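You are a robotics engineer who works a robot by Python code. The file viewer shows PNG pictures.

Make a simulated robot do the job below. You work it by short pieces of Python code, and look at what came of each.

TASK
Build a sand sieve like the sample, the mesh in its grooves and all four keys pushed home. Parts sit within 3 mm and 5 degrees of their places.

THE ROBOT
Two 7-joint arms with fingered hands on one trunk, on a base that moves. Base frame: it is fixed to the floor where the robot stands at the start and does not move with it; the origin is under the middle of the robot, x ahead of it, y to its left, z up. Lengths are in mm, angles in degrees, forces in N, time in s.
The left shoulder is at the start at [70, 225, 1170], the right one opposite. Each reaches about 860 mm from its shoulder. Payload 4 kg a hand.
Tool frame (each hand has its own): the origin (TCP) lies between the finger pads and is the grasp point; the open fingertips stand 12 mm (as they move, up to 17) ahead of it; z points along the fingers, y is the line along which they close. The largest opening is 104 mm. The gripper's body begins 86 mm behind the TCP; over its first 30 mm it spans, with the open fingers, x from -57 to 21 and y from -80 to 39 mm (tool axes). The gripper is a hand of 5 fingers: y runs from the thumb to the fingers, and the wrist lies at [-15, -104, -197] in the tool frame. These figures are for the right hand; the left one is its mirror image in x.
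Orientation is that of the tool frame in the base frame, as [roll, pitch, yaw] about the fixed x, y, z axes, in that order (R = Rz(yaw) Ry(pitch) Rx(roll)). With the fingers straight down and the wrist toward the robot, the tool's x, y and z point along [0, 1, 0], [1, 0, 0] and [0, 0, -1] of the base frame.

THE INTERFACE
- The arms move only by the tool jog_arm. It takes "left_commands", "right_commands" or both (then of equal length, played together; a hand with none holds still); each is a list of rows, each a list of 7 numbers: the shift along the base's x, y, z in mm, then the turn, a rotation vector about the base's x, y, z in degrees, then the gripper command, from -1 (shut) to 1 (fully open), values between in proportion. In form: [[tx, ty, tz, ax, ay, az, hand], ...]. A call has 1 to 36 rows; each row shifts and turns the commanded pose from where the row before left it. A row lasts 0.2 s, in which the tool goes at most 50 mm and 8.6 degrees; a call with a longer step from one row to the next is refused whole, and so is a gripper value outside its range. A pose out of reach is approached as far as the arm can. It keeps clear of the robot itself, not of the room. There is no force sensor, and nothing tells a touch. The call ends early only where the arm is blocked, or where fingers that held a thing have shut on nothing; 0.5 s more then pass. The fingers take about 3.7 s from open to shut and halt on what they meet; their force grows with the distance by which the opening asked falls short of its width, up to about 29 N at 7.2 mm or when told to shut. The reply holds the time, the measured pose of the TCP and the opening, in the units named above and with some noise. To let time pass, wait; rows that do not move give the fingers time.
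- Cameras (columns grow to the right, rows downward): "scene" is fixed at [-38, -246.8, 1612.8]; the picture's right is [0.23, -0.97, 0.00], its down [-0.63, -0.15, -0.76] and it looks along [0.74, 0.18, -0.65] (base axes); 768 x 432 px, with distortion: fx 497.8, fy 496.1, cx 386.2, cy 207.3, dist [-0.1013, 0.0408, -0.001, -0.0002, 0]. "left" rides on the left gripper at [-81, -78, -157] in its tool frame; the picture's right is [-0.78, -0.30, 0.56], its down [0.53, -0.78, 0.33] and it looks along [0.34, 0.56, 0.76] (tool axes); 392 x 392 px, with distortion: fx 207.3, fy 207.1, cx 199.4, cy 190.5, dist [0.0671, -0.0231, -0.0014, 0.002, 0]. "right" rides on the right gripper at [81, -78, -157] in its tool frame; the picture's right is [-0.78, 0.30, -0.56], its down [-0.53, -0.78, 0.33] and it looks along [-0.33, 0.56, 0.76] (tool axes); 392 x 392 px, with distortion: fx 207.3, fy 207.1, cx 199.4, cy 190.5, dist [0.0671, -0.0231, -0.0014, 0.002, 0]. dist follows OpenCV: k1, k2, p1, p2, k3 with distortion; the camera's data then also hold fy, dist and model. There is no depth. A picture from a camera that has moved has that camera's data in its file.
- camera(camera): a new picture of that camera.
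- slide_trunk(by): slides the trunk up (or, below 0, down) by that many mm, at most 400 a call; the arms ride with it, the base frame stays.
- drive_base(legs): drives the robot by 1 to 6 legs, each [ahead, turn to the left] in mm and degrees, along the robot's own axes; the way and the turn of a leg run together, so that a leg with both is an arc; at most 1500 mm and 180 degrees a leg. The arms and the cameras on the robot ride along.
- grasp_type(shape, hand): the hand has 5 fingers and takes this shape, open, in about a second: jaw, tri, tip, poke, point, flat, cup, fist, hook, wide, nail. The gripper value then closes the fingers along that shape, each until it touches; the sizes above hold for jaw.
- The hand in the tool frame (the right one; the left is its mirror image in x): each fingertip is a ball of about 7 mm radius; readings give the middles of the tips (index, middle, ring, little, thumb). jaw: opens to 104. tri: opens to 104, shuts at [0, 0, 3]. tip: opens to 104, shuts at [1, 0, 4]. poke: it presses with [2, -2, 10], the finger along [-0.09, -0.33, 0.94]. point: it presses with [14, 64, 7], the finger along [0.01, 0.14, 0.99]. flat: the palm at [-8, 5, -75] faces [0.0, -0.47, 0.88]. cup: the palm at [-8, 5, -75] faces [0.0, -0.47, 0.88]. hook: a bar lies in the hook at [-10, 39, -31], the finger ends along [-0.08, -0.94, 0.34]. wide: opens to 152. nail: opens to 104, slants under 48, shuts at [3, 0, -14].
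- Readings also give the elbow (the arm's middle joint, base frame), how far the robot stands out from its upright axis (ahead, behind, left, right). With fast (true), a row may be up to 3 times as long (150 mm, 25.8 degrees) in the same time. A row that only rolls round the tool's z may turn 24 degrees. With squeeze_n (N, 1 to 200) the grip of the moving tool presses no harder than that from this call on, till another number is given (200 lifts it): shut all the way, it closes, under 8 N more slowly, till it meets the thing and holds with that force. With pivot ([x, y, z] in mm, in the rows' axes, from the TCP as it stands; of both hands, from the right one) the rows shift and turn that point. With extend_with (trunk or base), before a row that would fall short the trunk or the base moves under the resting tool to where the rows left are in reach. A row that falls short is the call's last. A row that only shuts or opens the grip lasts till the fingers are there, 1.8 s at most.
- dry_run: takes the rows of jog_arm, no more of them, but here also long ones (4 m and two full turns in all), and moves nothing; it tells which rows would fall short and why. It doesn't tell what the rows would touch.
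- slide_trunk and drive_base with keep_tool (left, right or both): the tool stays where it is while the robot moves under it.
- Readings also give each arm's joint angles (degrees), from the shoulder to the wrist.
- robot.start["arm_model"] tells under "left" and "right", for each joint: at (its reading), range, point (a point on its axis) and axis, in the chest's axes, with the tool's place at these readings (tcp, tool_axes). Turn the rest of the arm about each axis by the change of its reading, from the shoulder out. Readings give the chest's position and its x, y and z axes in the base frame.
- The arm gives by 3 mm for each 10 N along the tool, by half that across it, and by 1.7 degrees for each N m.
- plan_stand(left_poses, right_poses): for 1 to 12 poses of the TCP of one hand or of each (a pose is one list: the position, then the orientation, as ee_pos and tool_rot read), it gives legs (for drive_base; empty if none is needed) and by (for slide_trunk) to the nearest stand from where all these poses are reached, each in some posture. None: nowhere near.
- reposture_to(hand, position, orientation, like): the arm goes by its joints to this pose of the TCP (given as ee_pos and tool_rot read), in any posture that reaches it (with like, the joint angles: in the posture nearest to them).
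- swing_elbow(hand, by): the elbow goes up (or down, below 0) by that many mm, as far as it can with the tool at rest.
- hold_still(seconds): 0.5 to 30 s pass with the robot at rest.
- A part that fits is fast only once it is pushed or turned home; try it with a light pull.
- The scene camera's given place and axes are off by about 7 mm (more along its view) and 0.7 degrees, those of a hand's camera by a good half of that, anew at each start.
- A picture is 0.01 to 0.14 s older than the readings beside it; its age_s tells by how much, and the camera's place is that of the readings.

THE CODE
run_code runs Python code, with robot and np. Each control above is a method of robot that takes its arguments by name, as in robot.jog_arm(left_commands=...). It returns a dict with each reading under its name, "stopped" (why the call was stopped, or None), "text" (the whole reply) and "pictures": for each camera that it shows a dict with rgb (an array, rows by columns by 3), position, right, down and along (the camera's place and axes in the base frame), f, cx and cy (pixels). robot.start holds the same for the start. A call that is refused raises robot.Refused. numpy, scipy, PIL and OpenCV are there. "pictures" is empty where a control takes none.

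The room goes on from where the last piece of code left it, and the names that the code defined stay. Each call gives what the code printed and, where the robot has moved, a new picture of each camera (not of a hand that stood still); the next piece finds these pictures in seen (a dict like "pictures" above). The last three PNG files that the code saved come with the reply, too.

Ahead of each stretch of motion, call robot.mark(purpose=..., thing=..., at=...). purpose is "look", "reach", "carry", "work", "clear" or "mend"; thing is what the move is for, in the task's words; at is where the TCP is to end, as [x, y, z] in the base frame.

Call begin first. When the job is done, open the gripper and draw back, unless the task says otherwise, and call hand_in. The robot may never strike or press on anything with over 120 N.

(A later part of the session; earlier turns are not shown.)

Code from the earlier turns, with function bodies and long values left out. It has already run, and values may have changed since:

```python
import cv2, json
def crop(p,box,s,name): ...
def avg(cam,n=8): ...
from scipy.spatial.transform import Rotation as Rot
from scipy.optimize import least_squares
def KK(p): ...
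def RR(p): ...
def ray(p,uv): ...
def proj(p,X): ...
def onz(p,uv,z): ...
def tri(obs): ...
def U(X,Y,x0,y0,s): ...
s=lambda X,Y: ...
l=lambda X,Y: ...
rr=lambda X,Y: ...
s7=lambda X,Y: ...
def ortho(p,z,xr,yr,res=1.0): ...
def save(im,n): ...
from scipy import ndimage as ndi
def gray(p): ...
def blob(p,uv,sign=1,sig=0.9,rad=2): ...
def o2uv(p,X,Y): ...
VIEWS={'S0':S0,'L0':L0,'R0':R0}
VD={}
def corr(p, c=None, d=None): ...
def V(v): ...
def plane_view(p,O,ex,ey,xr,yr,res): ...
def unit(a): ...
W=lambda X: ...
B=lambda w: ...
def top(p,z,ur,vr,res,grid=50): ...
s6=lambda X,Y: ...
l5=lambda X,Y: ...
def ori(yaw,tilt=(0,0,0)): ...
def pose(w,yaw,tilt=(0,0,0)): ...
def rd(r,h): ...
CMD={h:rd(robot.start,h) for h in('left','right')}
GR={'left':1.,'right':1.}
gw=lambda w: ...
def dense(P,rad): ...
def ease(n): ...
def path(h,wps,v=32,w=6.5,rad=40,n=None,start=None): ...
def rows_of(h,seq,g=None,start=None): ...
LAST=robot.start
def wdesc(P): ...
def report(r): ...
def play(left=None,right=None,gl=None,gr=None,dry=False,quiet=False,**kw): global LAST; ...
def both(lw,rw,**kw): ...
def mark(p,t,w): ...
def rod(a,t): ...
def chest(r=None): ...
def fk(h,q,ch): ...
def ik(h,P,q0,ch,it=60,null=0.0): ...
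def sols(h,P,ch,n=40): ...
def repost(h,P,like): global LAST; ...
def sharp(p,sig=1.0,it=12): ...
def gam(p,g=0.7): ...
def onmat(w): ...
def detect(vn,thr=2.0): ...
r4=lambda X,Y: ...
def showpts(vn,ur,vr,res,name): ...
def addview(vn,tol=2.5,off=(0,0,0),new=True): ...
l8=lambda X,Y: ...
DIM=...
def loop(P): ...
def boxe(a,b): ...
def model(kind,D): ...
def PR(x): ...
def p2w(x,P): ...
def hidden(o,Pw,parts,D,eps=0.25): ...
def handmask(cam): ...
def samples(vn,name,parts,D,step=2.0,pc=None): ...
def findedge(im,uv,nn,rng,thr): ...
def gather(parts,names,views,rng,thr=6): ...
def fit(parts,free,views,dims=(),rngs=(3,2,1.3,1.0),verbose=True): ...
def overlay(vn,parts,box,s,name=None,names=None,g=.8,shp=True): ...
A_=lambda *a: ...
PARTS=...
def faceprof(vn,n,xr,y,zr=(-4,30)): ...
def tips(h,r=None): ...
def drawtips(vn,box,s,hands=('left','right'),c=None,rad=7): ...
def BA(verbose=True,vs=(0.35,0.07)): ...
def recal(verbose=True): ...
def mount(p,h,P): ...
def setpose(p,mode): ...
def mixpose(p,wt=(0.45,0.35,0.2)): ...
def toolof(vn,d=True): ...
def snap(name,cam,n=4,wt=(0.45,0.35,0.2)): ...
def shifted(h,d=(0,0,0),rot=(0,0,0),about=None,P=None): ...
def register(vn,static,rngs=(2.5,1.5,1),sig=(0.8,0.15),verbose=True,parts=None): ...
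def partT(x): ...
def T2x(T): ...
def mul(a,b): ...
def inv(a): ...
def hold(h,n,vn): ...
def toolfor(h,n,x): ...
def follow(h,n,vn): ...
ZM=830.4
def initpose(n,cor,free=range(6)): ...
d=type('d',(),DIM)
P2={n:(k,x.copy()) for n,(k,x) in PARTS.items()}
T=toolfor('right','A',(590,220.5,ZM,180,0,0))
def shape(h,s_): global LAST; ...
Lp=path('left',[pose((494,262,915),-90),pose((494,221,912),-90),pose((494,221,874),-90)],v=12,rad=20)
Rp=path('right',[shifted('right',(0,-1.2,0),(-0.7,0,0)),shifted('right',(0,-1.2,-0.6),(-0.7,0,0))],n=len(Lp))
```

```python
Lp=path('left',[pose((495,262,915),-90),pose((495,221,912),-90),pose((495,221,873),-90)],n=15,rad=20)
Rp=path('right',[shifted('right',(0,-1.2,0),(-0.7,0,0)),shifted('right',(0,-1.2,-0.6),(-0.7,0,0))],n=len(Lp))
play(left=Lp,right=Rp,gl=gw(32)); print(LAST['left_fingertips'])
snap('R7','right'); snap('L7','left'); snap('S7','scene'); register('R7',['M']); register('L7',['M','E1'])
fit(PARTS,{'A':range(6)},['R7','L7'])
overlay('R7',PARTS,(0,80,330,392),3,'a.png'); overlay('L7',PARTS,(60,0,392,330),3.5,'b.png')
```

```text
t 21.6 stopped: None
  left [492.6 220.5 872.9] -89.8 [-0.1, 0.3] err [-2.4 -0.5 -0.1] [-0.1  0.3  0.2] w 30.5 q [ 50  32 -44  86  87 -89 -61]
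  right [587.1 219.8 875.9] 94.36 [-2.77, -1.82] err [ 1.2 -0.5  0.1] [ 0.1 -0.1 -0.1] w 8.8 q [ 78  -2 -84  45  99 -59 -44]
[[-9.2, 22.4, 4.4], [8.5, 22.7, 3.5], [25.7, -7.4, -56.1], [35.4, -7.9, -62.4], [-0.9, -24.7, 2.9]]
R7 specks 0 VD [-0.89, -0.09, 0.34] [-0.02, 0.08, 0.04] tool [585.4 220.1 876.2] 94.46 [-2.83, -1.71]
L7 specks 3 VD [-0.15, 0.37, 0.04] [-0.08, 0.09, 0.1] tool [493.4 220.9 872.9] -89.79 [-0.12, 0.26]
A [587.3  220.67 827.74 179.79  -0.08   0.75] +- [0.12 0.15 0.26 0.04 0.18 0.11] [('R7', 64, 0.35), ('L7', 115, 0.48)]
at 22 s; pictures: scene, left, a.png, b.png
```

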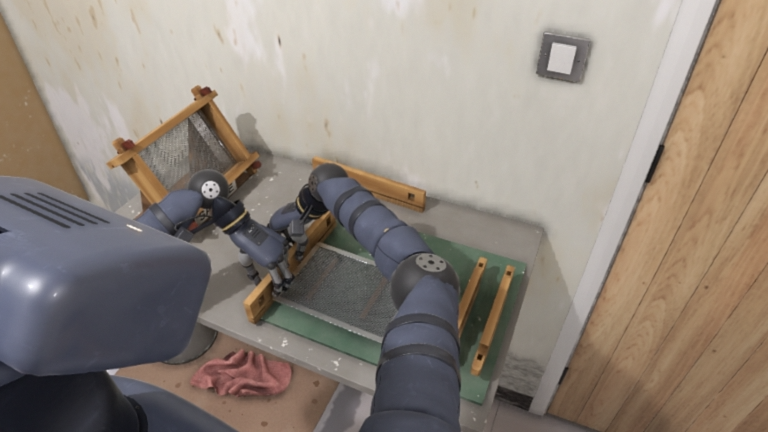

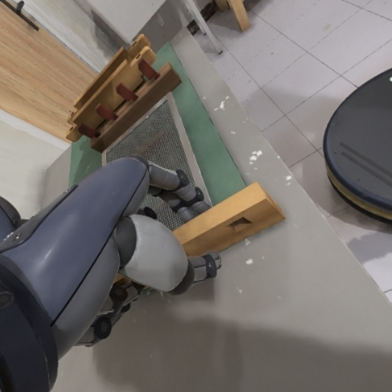

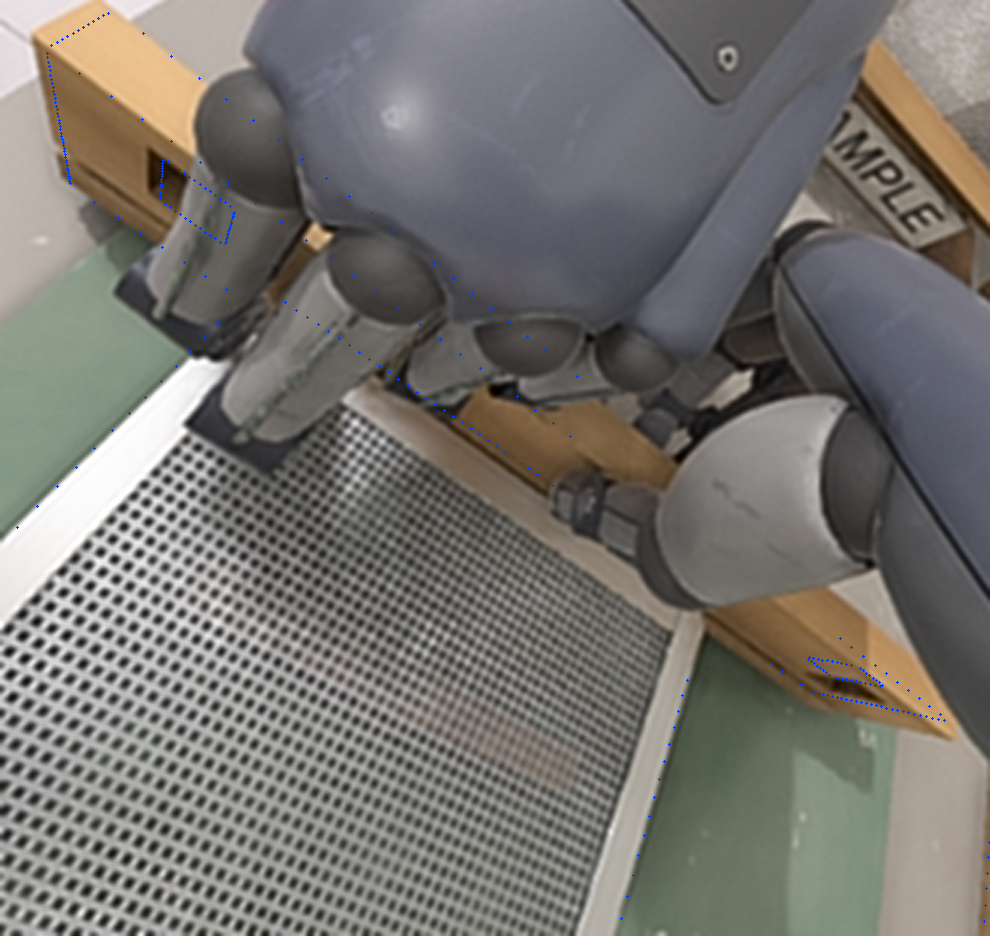

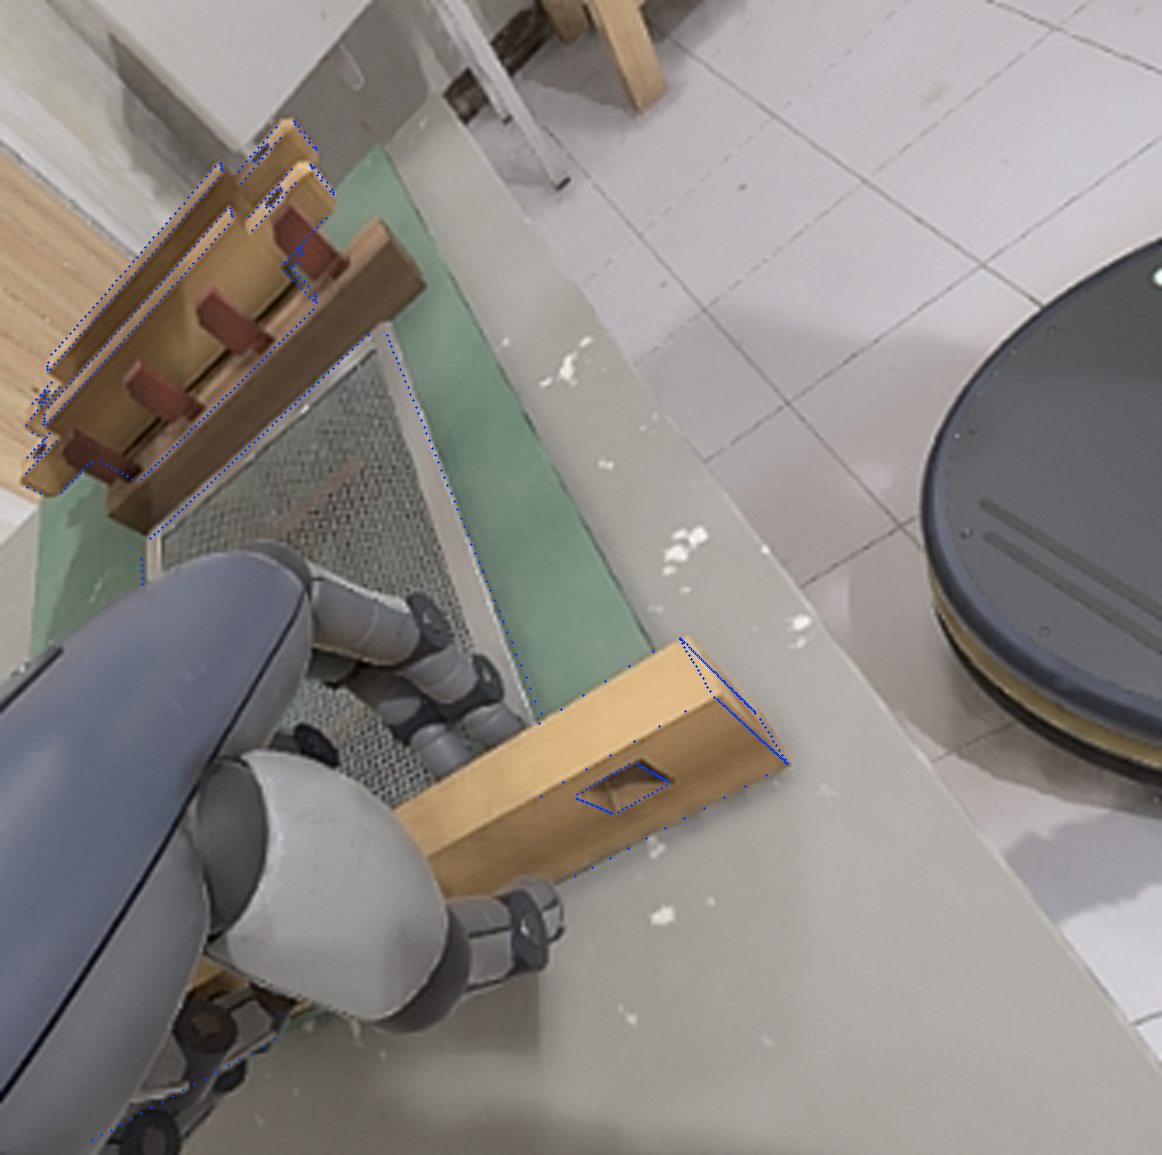

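```python
def capsules(r=None):
    r=r or LAST; C=[]
    for h in('left','right'):
        p,R=rd(r,h); m=A_(1 if h=='right' else -1,1,1); t=np.array(r[h+'_fingertips'])*m; f=lambda a:p+R.apply(np.array(a,float)*m); L_=[]
        for x in(2,-30): L_.append((f((x*.6-6,-72,-155)),f((x,5,-90)),23))
        for i,x in enumerate((12,-9,-28,-46)):
            k=(x,18-3*i,-80-2*i); mid=((x+t[i,0])/2,max(t[i,1]*.6+28,25),-42) if t[i,2]>-30 else (x,28,-50)
            L_+=[(f(k),f(mid),11),(f(mid),f(t[i]),9)]
        L_+=[(f((3,-35,-110)),f((3,t[4,1]*.5-27,-65)),20),(f((3,t[4,1]*.5-27,-65)),f((0,t[4,1]-9,-20)),11),(f((0,t[4,1]-9,-20)),f(t[4]),9)]
        C+=[(h,'hand')+c for c in L_]; e=np.array(r[h+'_elbow']); ch=chest(r); sh=ch[0]+ch[1]@A_(70,-225*m[0],0)
        C+=[(h,'cam',f((85,-82,-165)),f((85,-82,-165)),24),(h,'cam',f((80,-82,-165)),f((0,-90,-175)),12),(h,'arm',f((-15,-104,-197)),e,50),(h,'arm',e,sh,62)]
    return C
def robotmask(vn,r=None):
    pc=V(vn); h,w=pc['rgb'].shape[:2]; g=np.stack(np.meshgrid(np.arange(w),np.arange(h)),-1).reshape(-1,1,2).astype(np.float32)
    n=cv2.undistortPoints(g,KK(pc),np.array(pc['dist']))[:,0]; d=np.c_[n,np.ones(len(n))]@RR(pc); d/=np.linalg.norm(d,axis=1,keepdims=True); m=np.zeros(len(d),bool)
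    for hh,k,a,b,rad in capsules(r):
        if hh==pc['cam'] and k!='hand': continue
        a=a-pc['position']; e=b-pc['position']-a; da=d@a; de=d@e; s_=np.clip(-(a@e-da*de)/(e@e-de*de+1e-6),0,1); t=da+s_*de
        m|=(a@a+2*s_*(a@e)+s_*s_*(e@e)-t*t<rad*rad)&(t>0)
    m=m.reshape(h,w).astype(np.uint8)|handmask(pc['cam'])
    if pc['cam']=='scene': cv2.fillPoly(m,[np.array([(0,175),(45,180),(205,250),(215,280),(185,360),(0,430)],np.int32)],1)
    VIEWS[vn]['mask']=m
_snap=snap
def snap(name,cam,n=4,wt=(0.45,0.35,0.2)):
    p=_snap(name,cam,n,wt); robotmask(name); return p
for v in('R7','L7','S7'): robotmask(v)
register('R7',['M']); register('L7',['M','E1'])
initpose('A',[('R7',(d.L,8,d.H),U(32,35,0,80,3)),('R7',(d.L,-8,d.H),U(103,0,0,80,3)),('R7',(-d.MS,8,39),U(850,688,0,80,3)),('L7',(d.L,-8,0),U(790,766,60,0,3.5)),('L7',(d.L,8,d.H),U(684,634,60,0,3.5)),('L7',(d.L,-8,d.H),U(724,690,60,0,3.5)),('L7',(d.MS,-8,39),U(627,786,60,0,3.5))])
fit(PARTS,{'A':range(6)},['R7','L7','S7'],rngs=(2,1.3,1))
overlay('R7',PARTS,(0,60,330,392),3,'a.png'); overlay('L7',PARTS,(160,160,320,290),7,'b.png'); save(np.hstack([cv2.resize(VIEWS[v]['rgb']*(1-.5*VIEWS[v]['mask'][...,None]*A_(0,1,1)),None,fx=k,fy=k) for v,k in(('R7',432/392),('S7',1))]),'c.png')
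```

```text
R7 specks 0 VD [-0.9, -0.0, 0.36] [-0.01, 0.08, 0.04] tool [585.3 220.2 876.2] 94.46 [-2.82, -1.71]
L7 specks 3 VD [-0.11, 0.37, 0.05] [-0.08, 0.1, 0.1] tool [493.4 220.9 872.9] -89.79 [-0.12, 0.27]
init A [586.  218.2 831.  178.5   0.4  -0.2]
A [586.09 218.69 829.7  178.51   0.7    0.04] +- [0.08 0.14 0.17 0.03 0.16 0.07] [('R7', 61, 0.24), ('L7', 134, 0.27), ('S7', 101, 0.33)]
at 22 s; pictures: a.png, b.png, c.png
```

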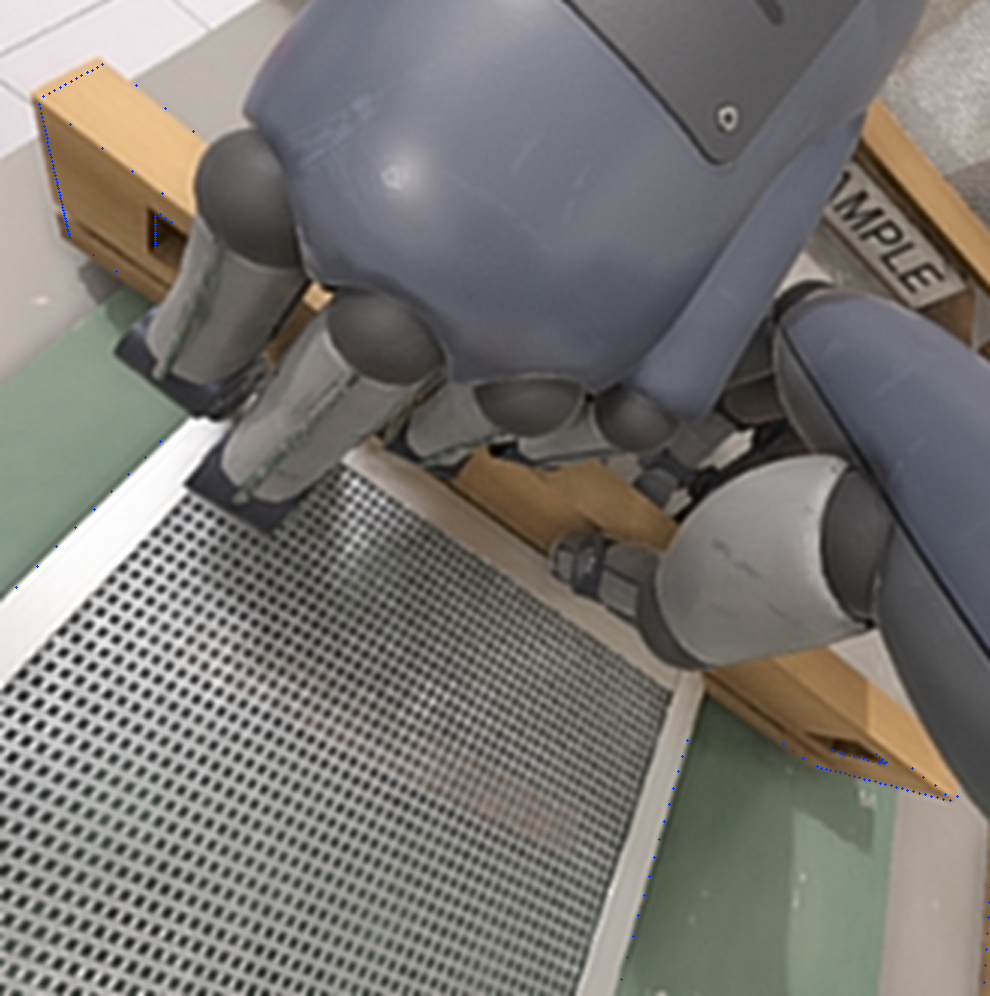

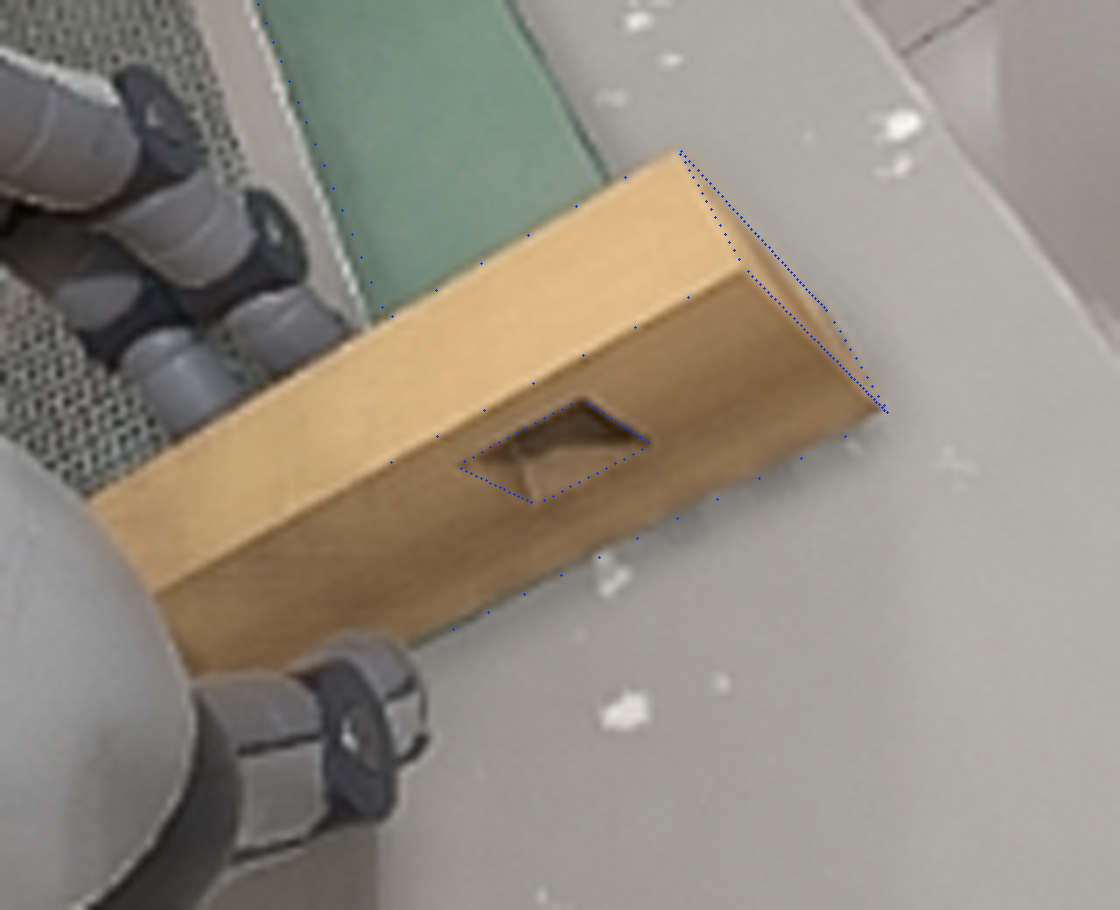

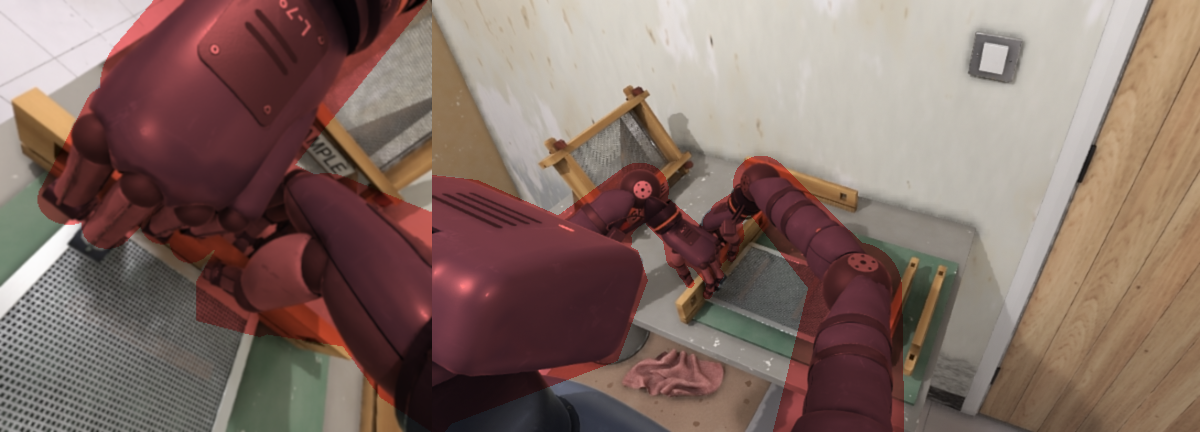

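```python
mark('clear','first side',(595,170,945))
play(right=[CMD['right']],gr=gw(36),quiet=True)
play(right=path('right',[shifted('right',(0,0,50)),pose((598,170,950),90)],v=25,rad=25),quiet=True)
mark('reach','first end',(604,-148,873))
shape('right','tri')
play(right=path('right',[pose((604,-148,935),90),pose((604,-148,912),90)],n=14,rad=20),gr=gw(33))
print(LAST['right_fingertips'])
snap('R8','right'); snap('L8','left'); snap('S8','scene'); register('R8',['E1','E2']); register('L8',['E1','E2'])
fit(PARTS,{'M':[0,1,3]},['S8','R8','L8']);PARTS['A'][1][[2,4,5]]=ZM,0,0; fit(PARTS,{'A':[0,1,3]},['S8','R8','L8'])
overlay('R8',PARTS,(0,0,392,392),3,'a.png'); overlay('S8',PARTS,(230,170,530,400),4,'b.png')
```

```text
96.5 [[8.8, 57.2, 3.4], [-9.2, 58.6, 3.0], [-25.4, -8.3, -50.0], [-37.9, -7.6, -56.2], [0.1, -59.0, 2.5]]
t 29.1 stopped: None
  left [492.6 220.4 872.9] -89.8 [-0.0, 0.3] err [-2.4 -0.6 -0.1] [-0.   0.3  0.2] w 30.5 q [ 50  32 -44  86  87 -89 -61]
  right [ 604.3 -148.1  911.2] 90.1 [0.1, -0.1] err [ 0.3 -0.1 -0.8] [ 0.1 -0.1  0.1] w 32.2 q [ 74  52 -75  80 111 -69 -60]
[[9.0, 22.9, 3.6], [-8.5, 23.7, 4.0], [-25.4, -7.5, -54.6], [-37.5, -8.4, -61.0], [-0.1, -23.9, 3.4]]
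R8 specks 7 VD [0.05, 0.26, -0.51] [0.08, 0.02, -0.12] tool [ 604.4 -147.6  911.1] 89.9 [0.12, -0.01]
L8 specks 3 VD [-0.11, 0.3, 0.12] [-0.1, 0.11, 0.11] tool [493.4 220.8 873. ] -89.78 [-0.1, 0.27]
M [568.37  82.79 851.31  87.68   0.     0.  ] +- [0.12 0.16 0.09] [('S8', 166, 0.1), ('R8', 165, 0.18), ('L8', 89, 0.1)]
A [587.06 214.74 830.4  176.82   0.     0.  ] +- [0.1  0.11 0.05] [('S8', 122, 0.41), ('R8', 117, 0.34), ('L8', 54, 0.36)]
at 29 s; pictures: scene, right, a.png, b.png
```

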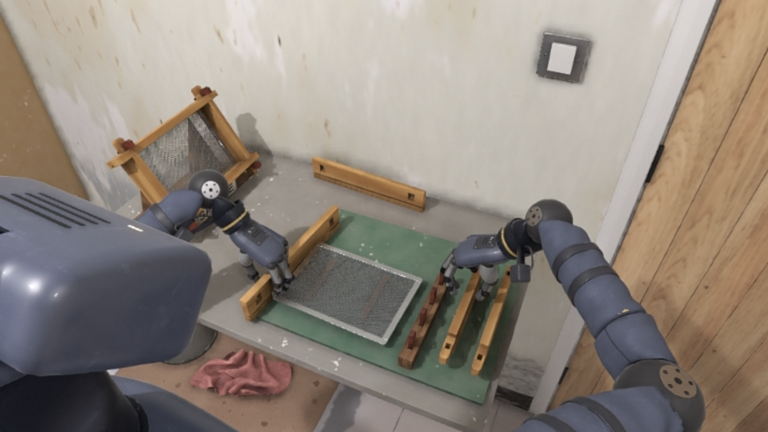

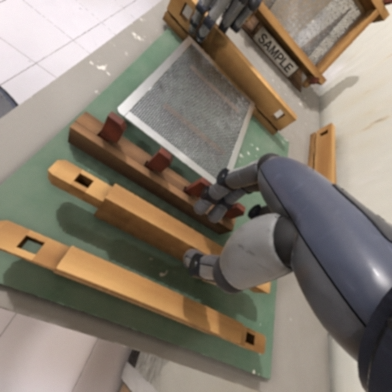

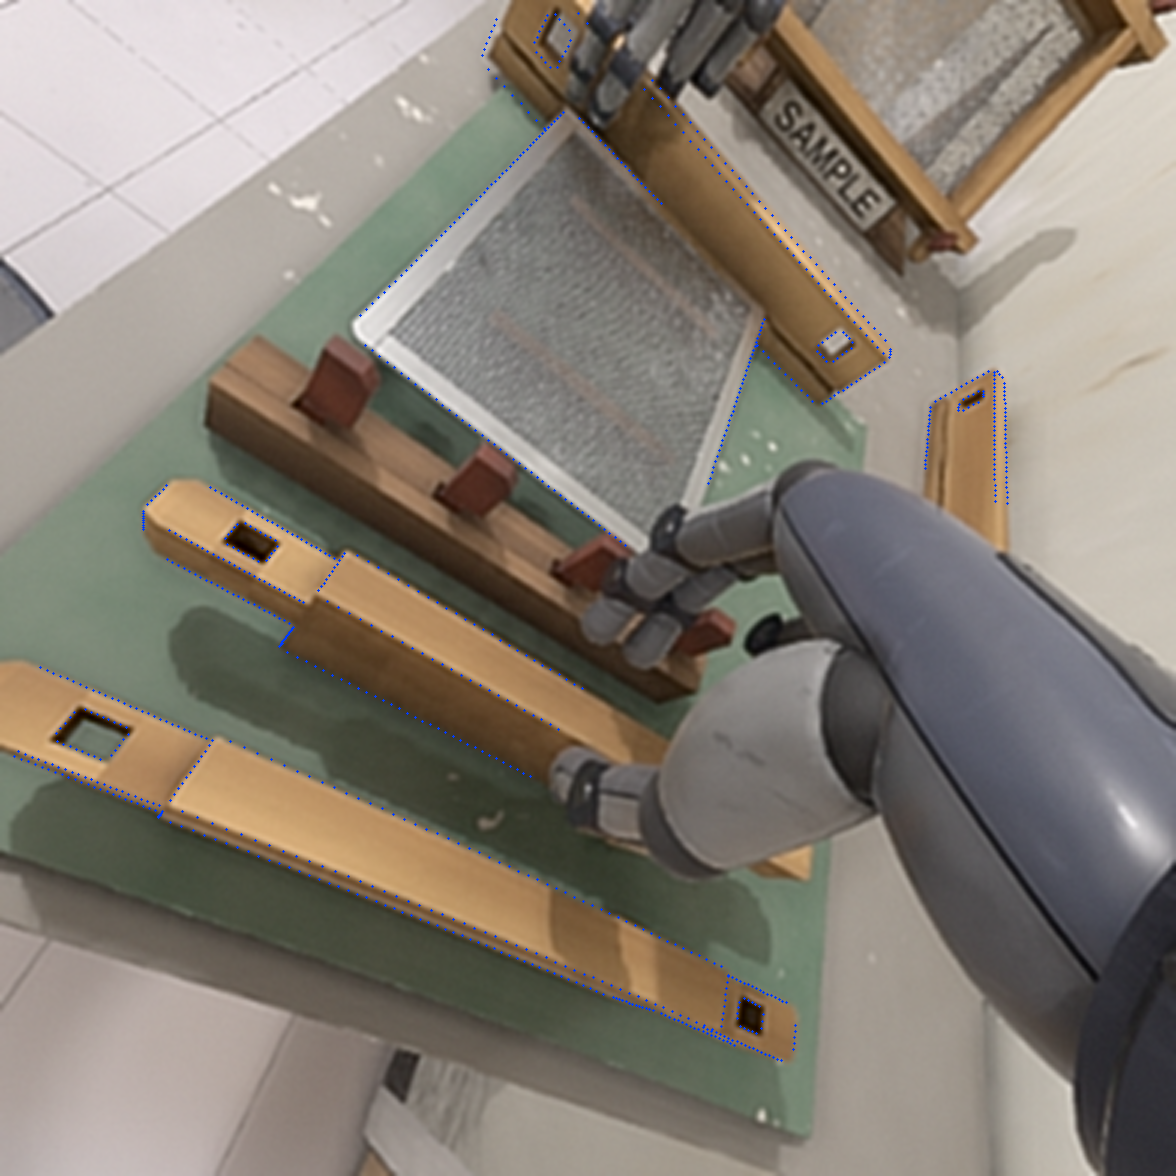

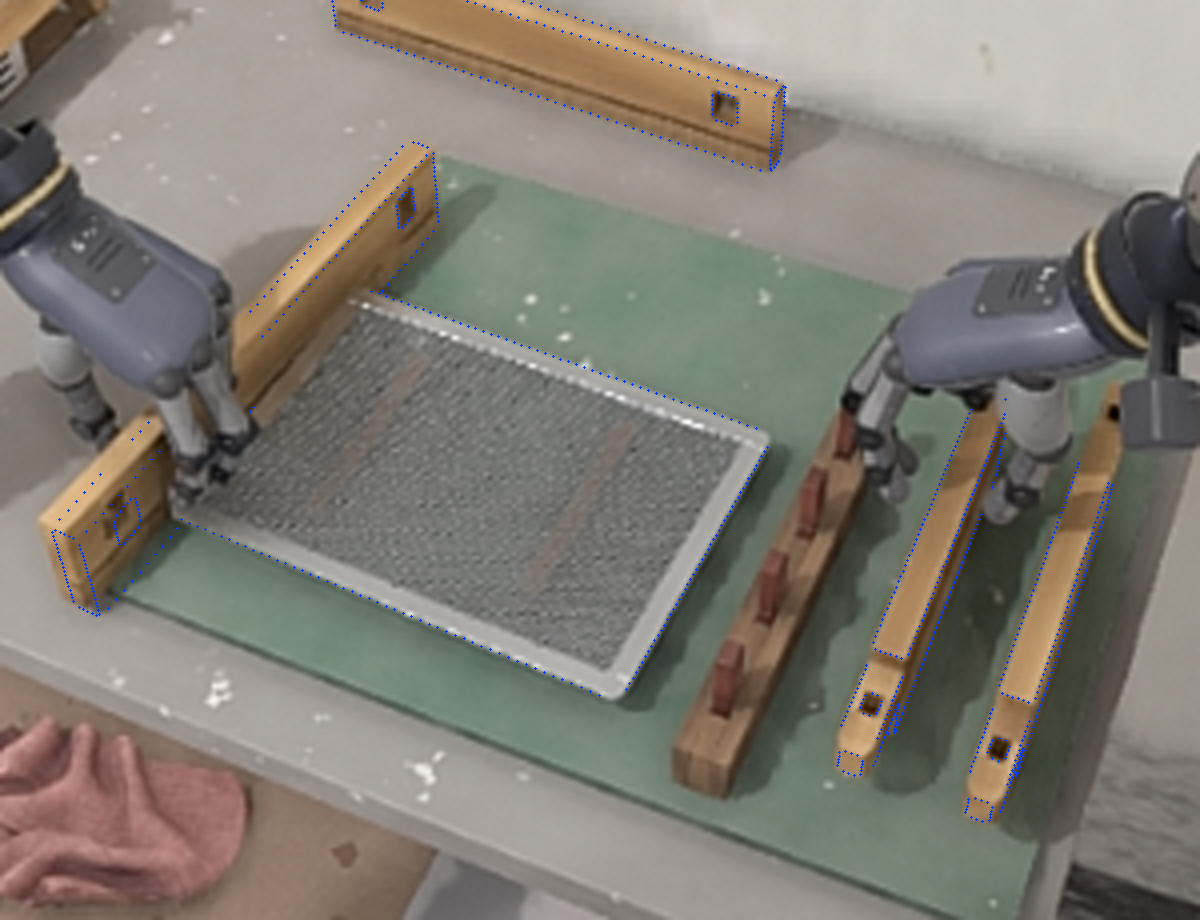

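```python
def search(n,views,span,parts=None,N=1500):
    parts=parts or PARTS; k,x0=parts[n]; E=model(k,DIM)[0]; D=[]
    for vn in views:
        pc=V(vn); I,F,uv,nn=samples(vn,n,parts,DIM,3,pc)
        if len(I)==0: continue
        cnt=np.bincount(I); D.append((pc,E[I,0]*(1-F)+E[I,1]*F,nn,1/np.sqrt(np.maximum(1,cnt[I]/6))))
    rng=np.random.default_rng(0); mu=x0.copy(); C=np.diag(np.array(span,float)**2)
    for sig in(1.6,1.3,1.0,0.8):
        G=[(ndi.gaussian_filter(pc['rgb'],(sig,sig,0),order=(0,1,0)),ndi.gaussian_filter(pc['rgb'],(sig,sig,0),order=(1,0,0))) for pc,*_ in D]
        X=rng.multivariate_normal(mu,C,N); X[0]=mu; Rm=(Rot.from_rotvec(np.radians(np.c_[X[:,4:6],np.zeros(N)]))*Rot.from_euler('z',X[:,3:4],degrees=True)).as_matrix(); sc=np.zeros(N)
        for (pc,P,nn,wt),(gx,gy) in zip(D,G):
            uv=proj(pc,B(np.einsum('nij,pj->npi',Rm,P)+X[:,None,:3]).reshape(-1,3)).reshape(N,-1,2).astype(np.float32)
            g=cv2.remap(gx,uv[...,0],uv[...,1],cv2.INTER_LINEAR)*nn[None,:,0,None]+cv2.remap(gy,uv[...,0],uv[...,1],cv2.INTER_LINEAR)*nn[None,:,1,None]
            sc+=(np.minimum(np.linalg.norm(g,axis=2),30)*wt).sum(1)
        b=X[np.argsort(-sc)[:25]]; mu=b[:3].mean(0); C=np.cov(b.T)*1.2+np.diag((np.array(span)*0.03)**2)
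    x0[:]=b[0]
search('A',['S8','R8','L8'],(3,3,0,2,0,0)); fit(PARTS,{'A':[0,1,3]},['S8','R8','L8'],rngs=(1.5,1))
P2={n:(k,x.copy()) for n,(k,x) in PARTS.items()}; fit(P2,{'A':range(6),'M':range(6)},['S8','R8','L8'],rngs=(1.5,1))
overlay('R8',PARTS,(100,0,320,200),6,'a.png'); overlay('L8',PARTS,(100,60,320,290),5,'b.png');  crop(gam(sharp(VIEWS['R8'],.9,20),.8),(30,100,200,230),8,'c.png')
```

```text
A [587.6  218.64 830.4  175.05   0.     0.  ] +- [0.07 0.1  0.04] [('S8', 171, 0.15), ('R8', 134, 0.16), ('L8', 141, 0.32)]
A [587.66 218.87 830.44 175.04   0.31  -0.05] +- [0.09 0.19 0.14 0.06 0.18 0.07] [('S8', 171, 0.14), ('R8', 133, 0.16), ('L8', 143, 0.27)]
M [568.39  82.76 851.27  87.69  -0.1    0.17] +- [0.13 0.17 0.17 0.1  0.08 0.12] [('S8', 166, 0.13), ('R8', 164, 0.14), ('L8', 90, 0.11)]
at 29 s; pictures: a.png, b.png, c.png
```

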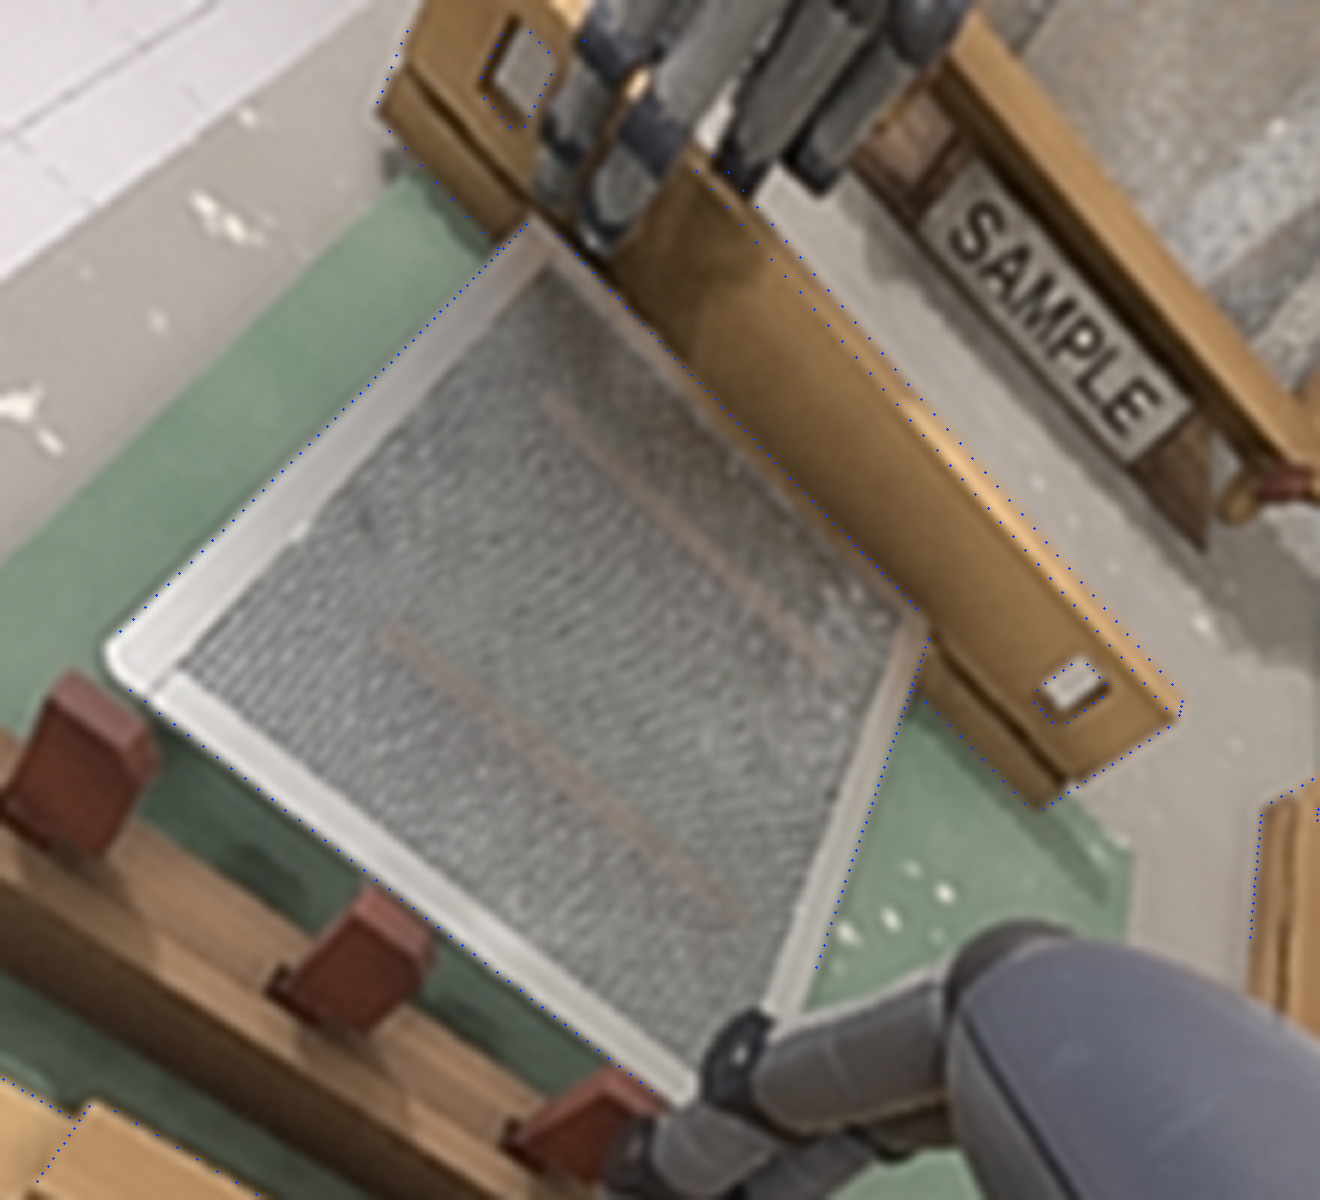

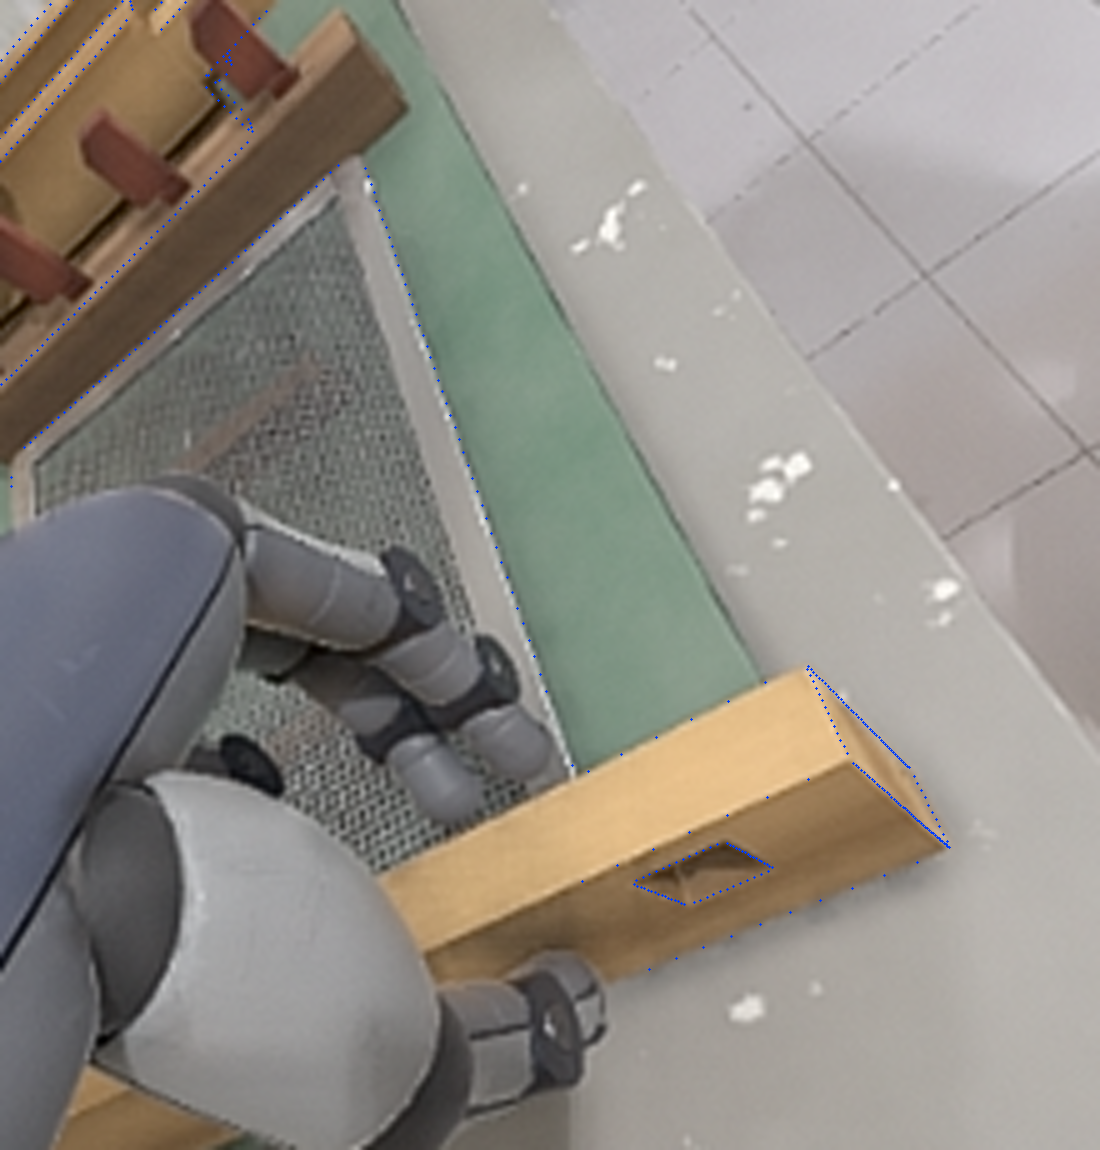

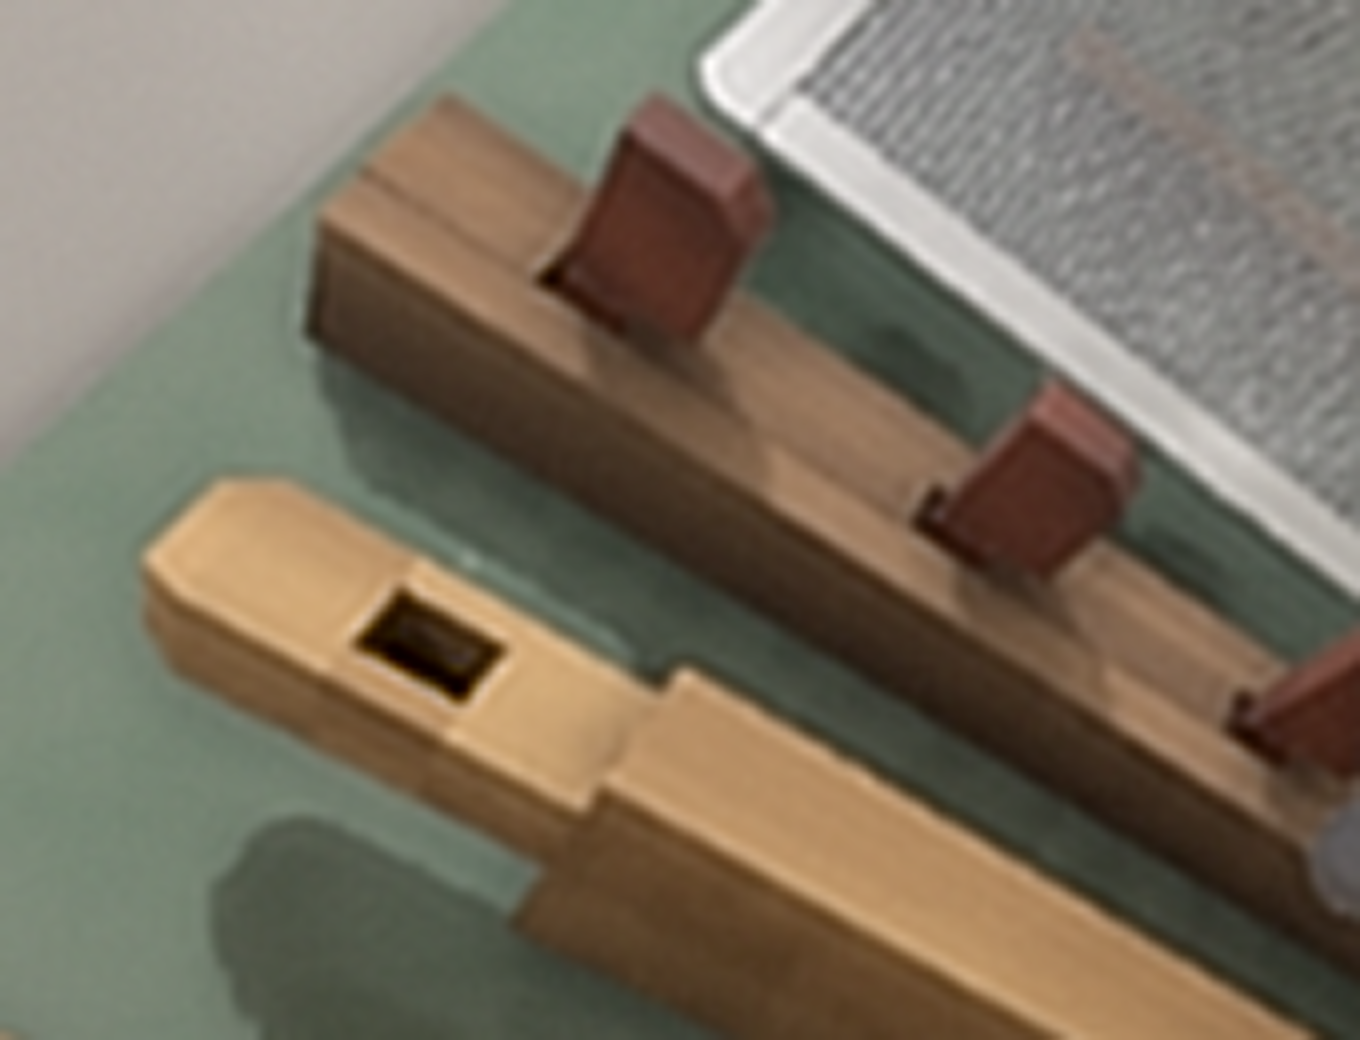

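```python
def aim(h,T,vn,k=1.0):
    # command that brings the truly measured tool pose (view vn) to T
    c=VIEWS[vn]['cmd'][h]; m=toolof(vn); return (T[0]+k*(c[0]-m[0]),Rot.from_rotvec(k*(c[1]*m[1].inv()).as_rotvec())*T[1])
fit(PARTS,{'E1':[0,1,3]},['R8','S8'],rngs=(1.5,1)); e=PARTS['E1'][1]
TL=aim('left',pose((494,226.6,873),-94.9),'L8'); TR=aim('right',pose((e[0],e[1],ZM+43),90+e[3]),'R8',.5)
m=both([TL],[TR],v=14); play(**m,gl=gw(27),gr=gw(27),quiet=True)
play(left=[TL],right=[TR],gl=-1,gr=-1,squeeze_n=15); print(LAST['left_fingertips'],LAST['right_fingertips'])
snap('R9','right'); snap('L9','left'); snap('S9','scene'); register('R9',['E2','M']); register('L9',['E2','M'])
fit(PARTS,{'A':range(6),'E1':range(6)},['S9','R9','L9'])
overlay('R9',PARTS,(0,0,392,392),3,'a.png'); overlay('L9',PARTS,(100,60,320,290),4,'b.png')
```

```text
E1 [ 603.84 -148.04  830.68   -0.05    0.      0.  ] +- [0.05 0.1  0.06] [('R8', 186, 0.1), ('S8', 189, 0.08)]
t 31.8 stopped: None
  left [495.  226.6 873. ] -94.7 [0.09, -0.11] err [-0.6 -0.3 -0. ] [-0.   0.2  0.4] w 12.1 q [ 51  32 -44  83  88 -92 -66]
  right [ 605.3 -149.2  873.8] 90.1 [0.1, -0.1] err [ 1.7 -1.  -0. ] [ 0.2 -0.1  0.1] w 9.4 q [ 69  51 -75  78 110 -66 -63]
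[[-9.3, 11.6, 4.2], [8.7, 11.4, 2.8], [25.0, -7.3, -59.9], [35.1, -7.1, -66.6], [0.5, -14.6, 2.2]] [[8.2, 12.2, 3.5], [-9.3, 13.9, 5.1], [-24.9, -7.1, -59.1], [-36.4, -7.0, -65.0], [0.7, -13.1, 2.9]]
R9 specks 4 VD [-0.65, 0.59, -0.11] [0.12, 0.05, -0.1] tool [ 603.7 -147.9  873.8] 89.91 [0.15, 0.05]
L9 specks 4 VD [-0.21, -0.22, 0.27] [-0.15, -0.01, 0.08] tool [495.1 225.8 873.6] -94.81 [-0.02, -0.18]
A [587.89 219.64 830.61 174.49   1.38  -0.25] +- [0.08 0.22 0.14 0.05 0.24 0.07] [('S9', 167, 0.13), ('R9', 113, 0.18), ('L9', 144, 0.25)]
E1 [ 603.77 -148.58  830.75   -0.21   -0.71   -0.  ] +- [0.05 0.23 0.08 0.07 0.2  0.05] [('S9', 138, 0.11), ('R9', 196, 0.1), ('L9', 158, 0.24)]
at 32 s; pictures: scene, right, left, a.png, b.png
```

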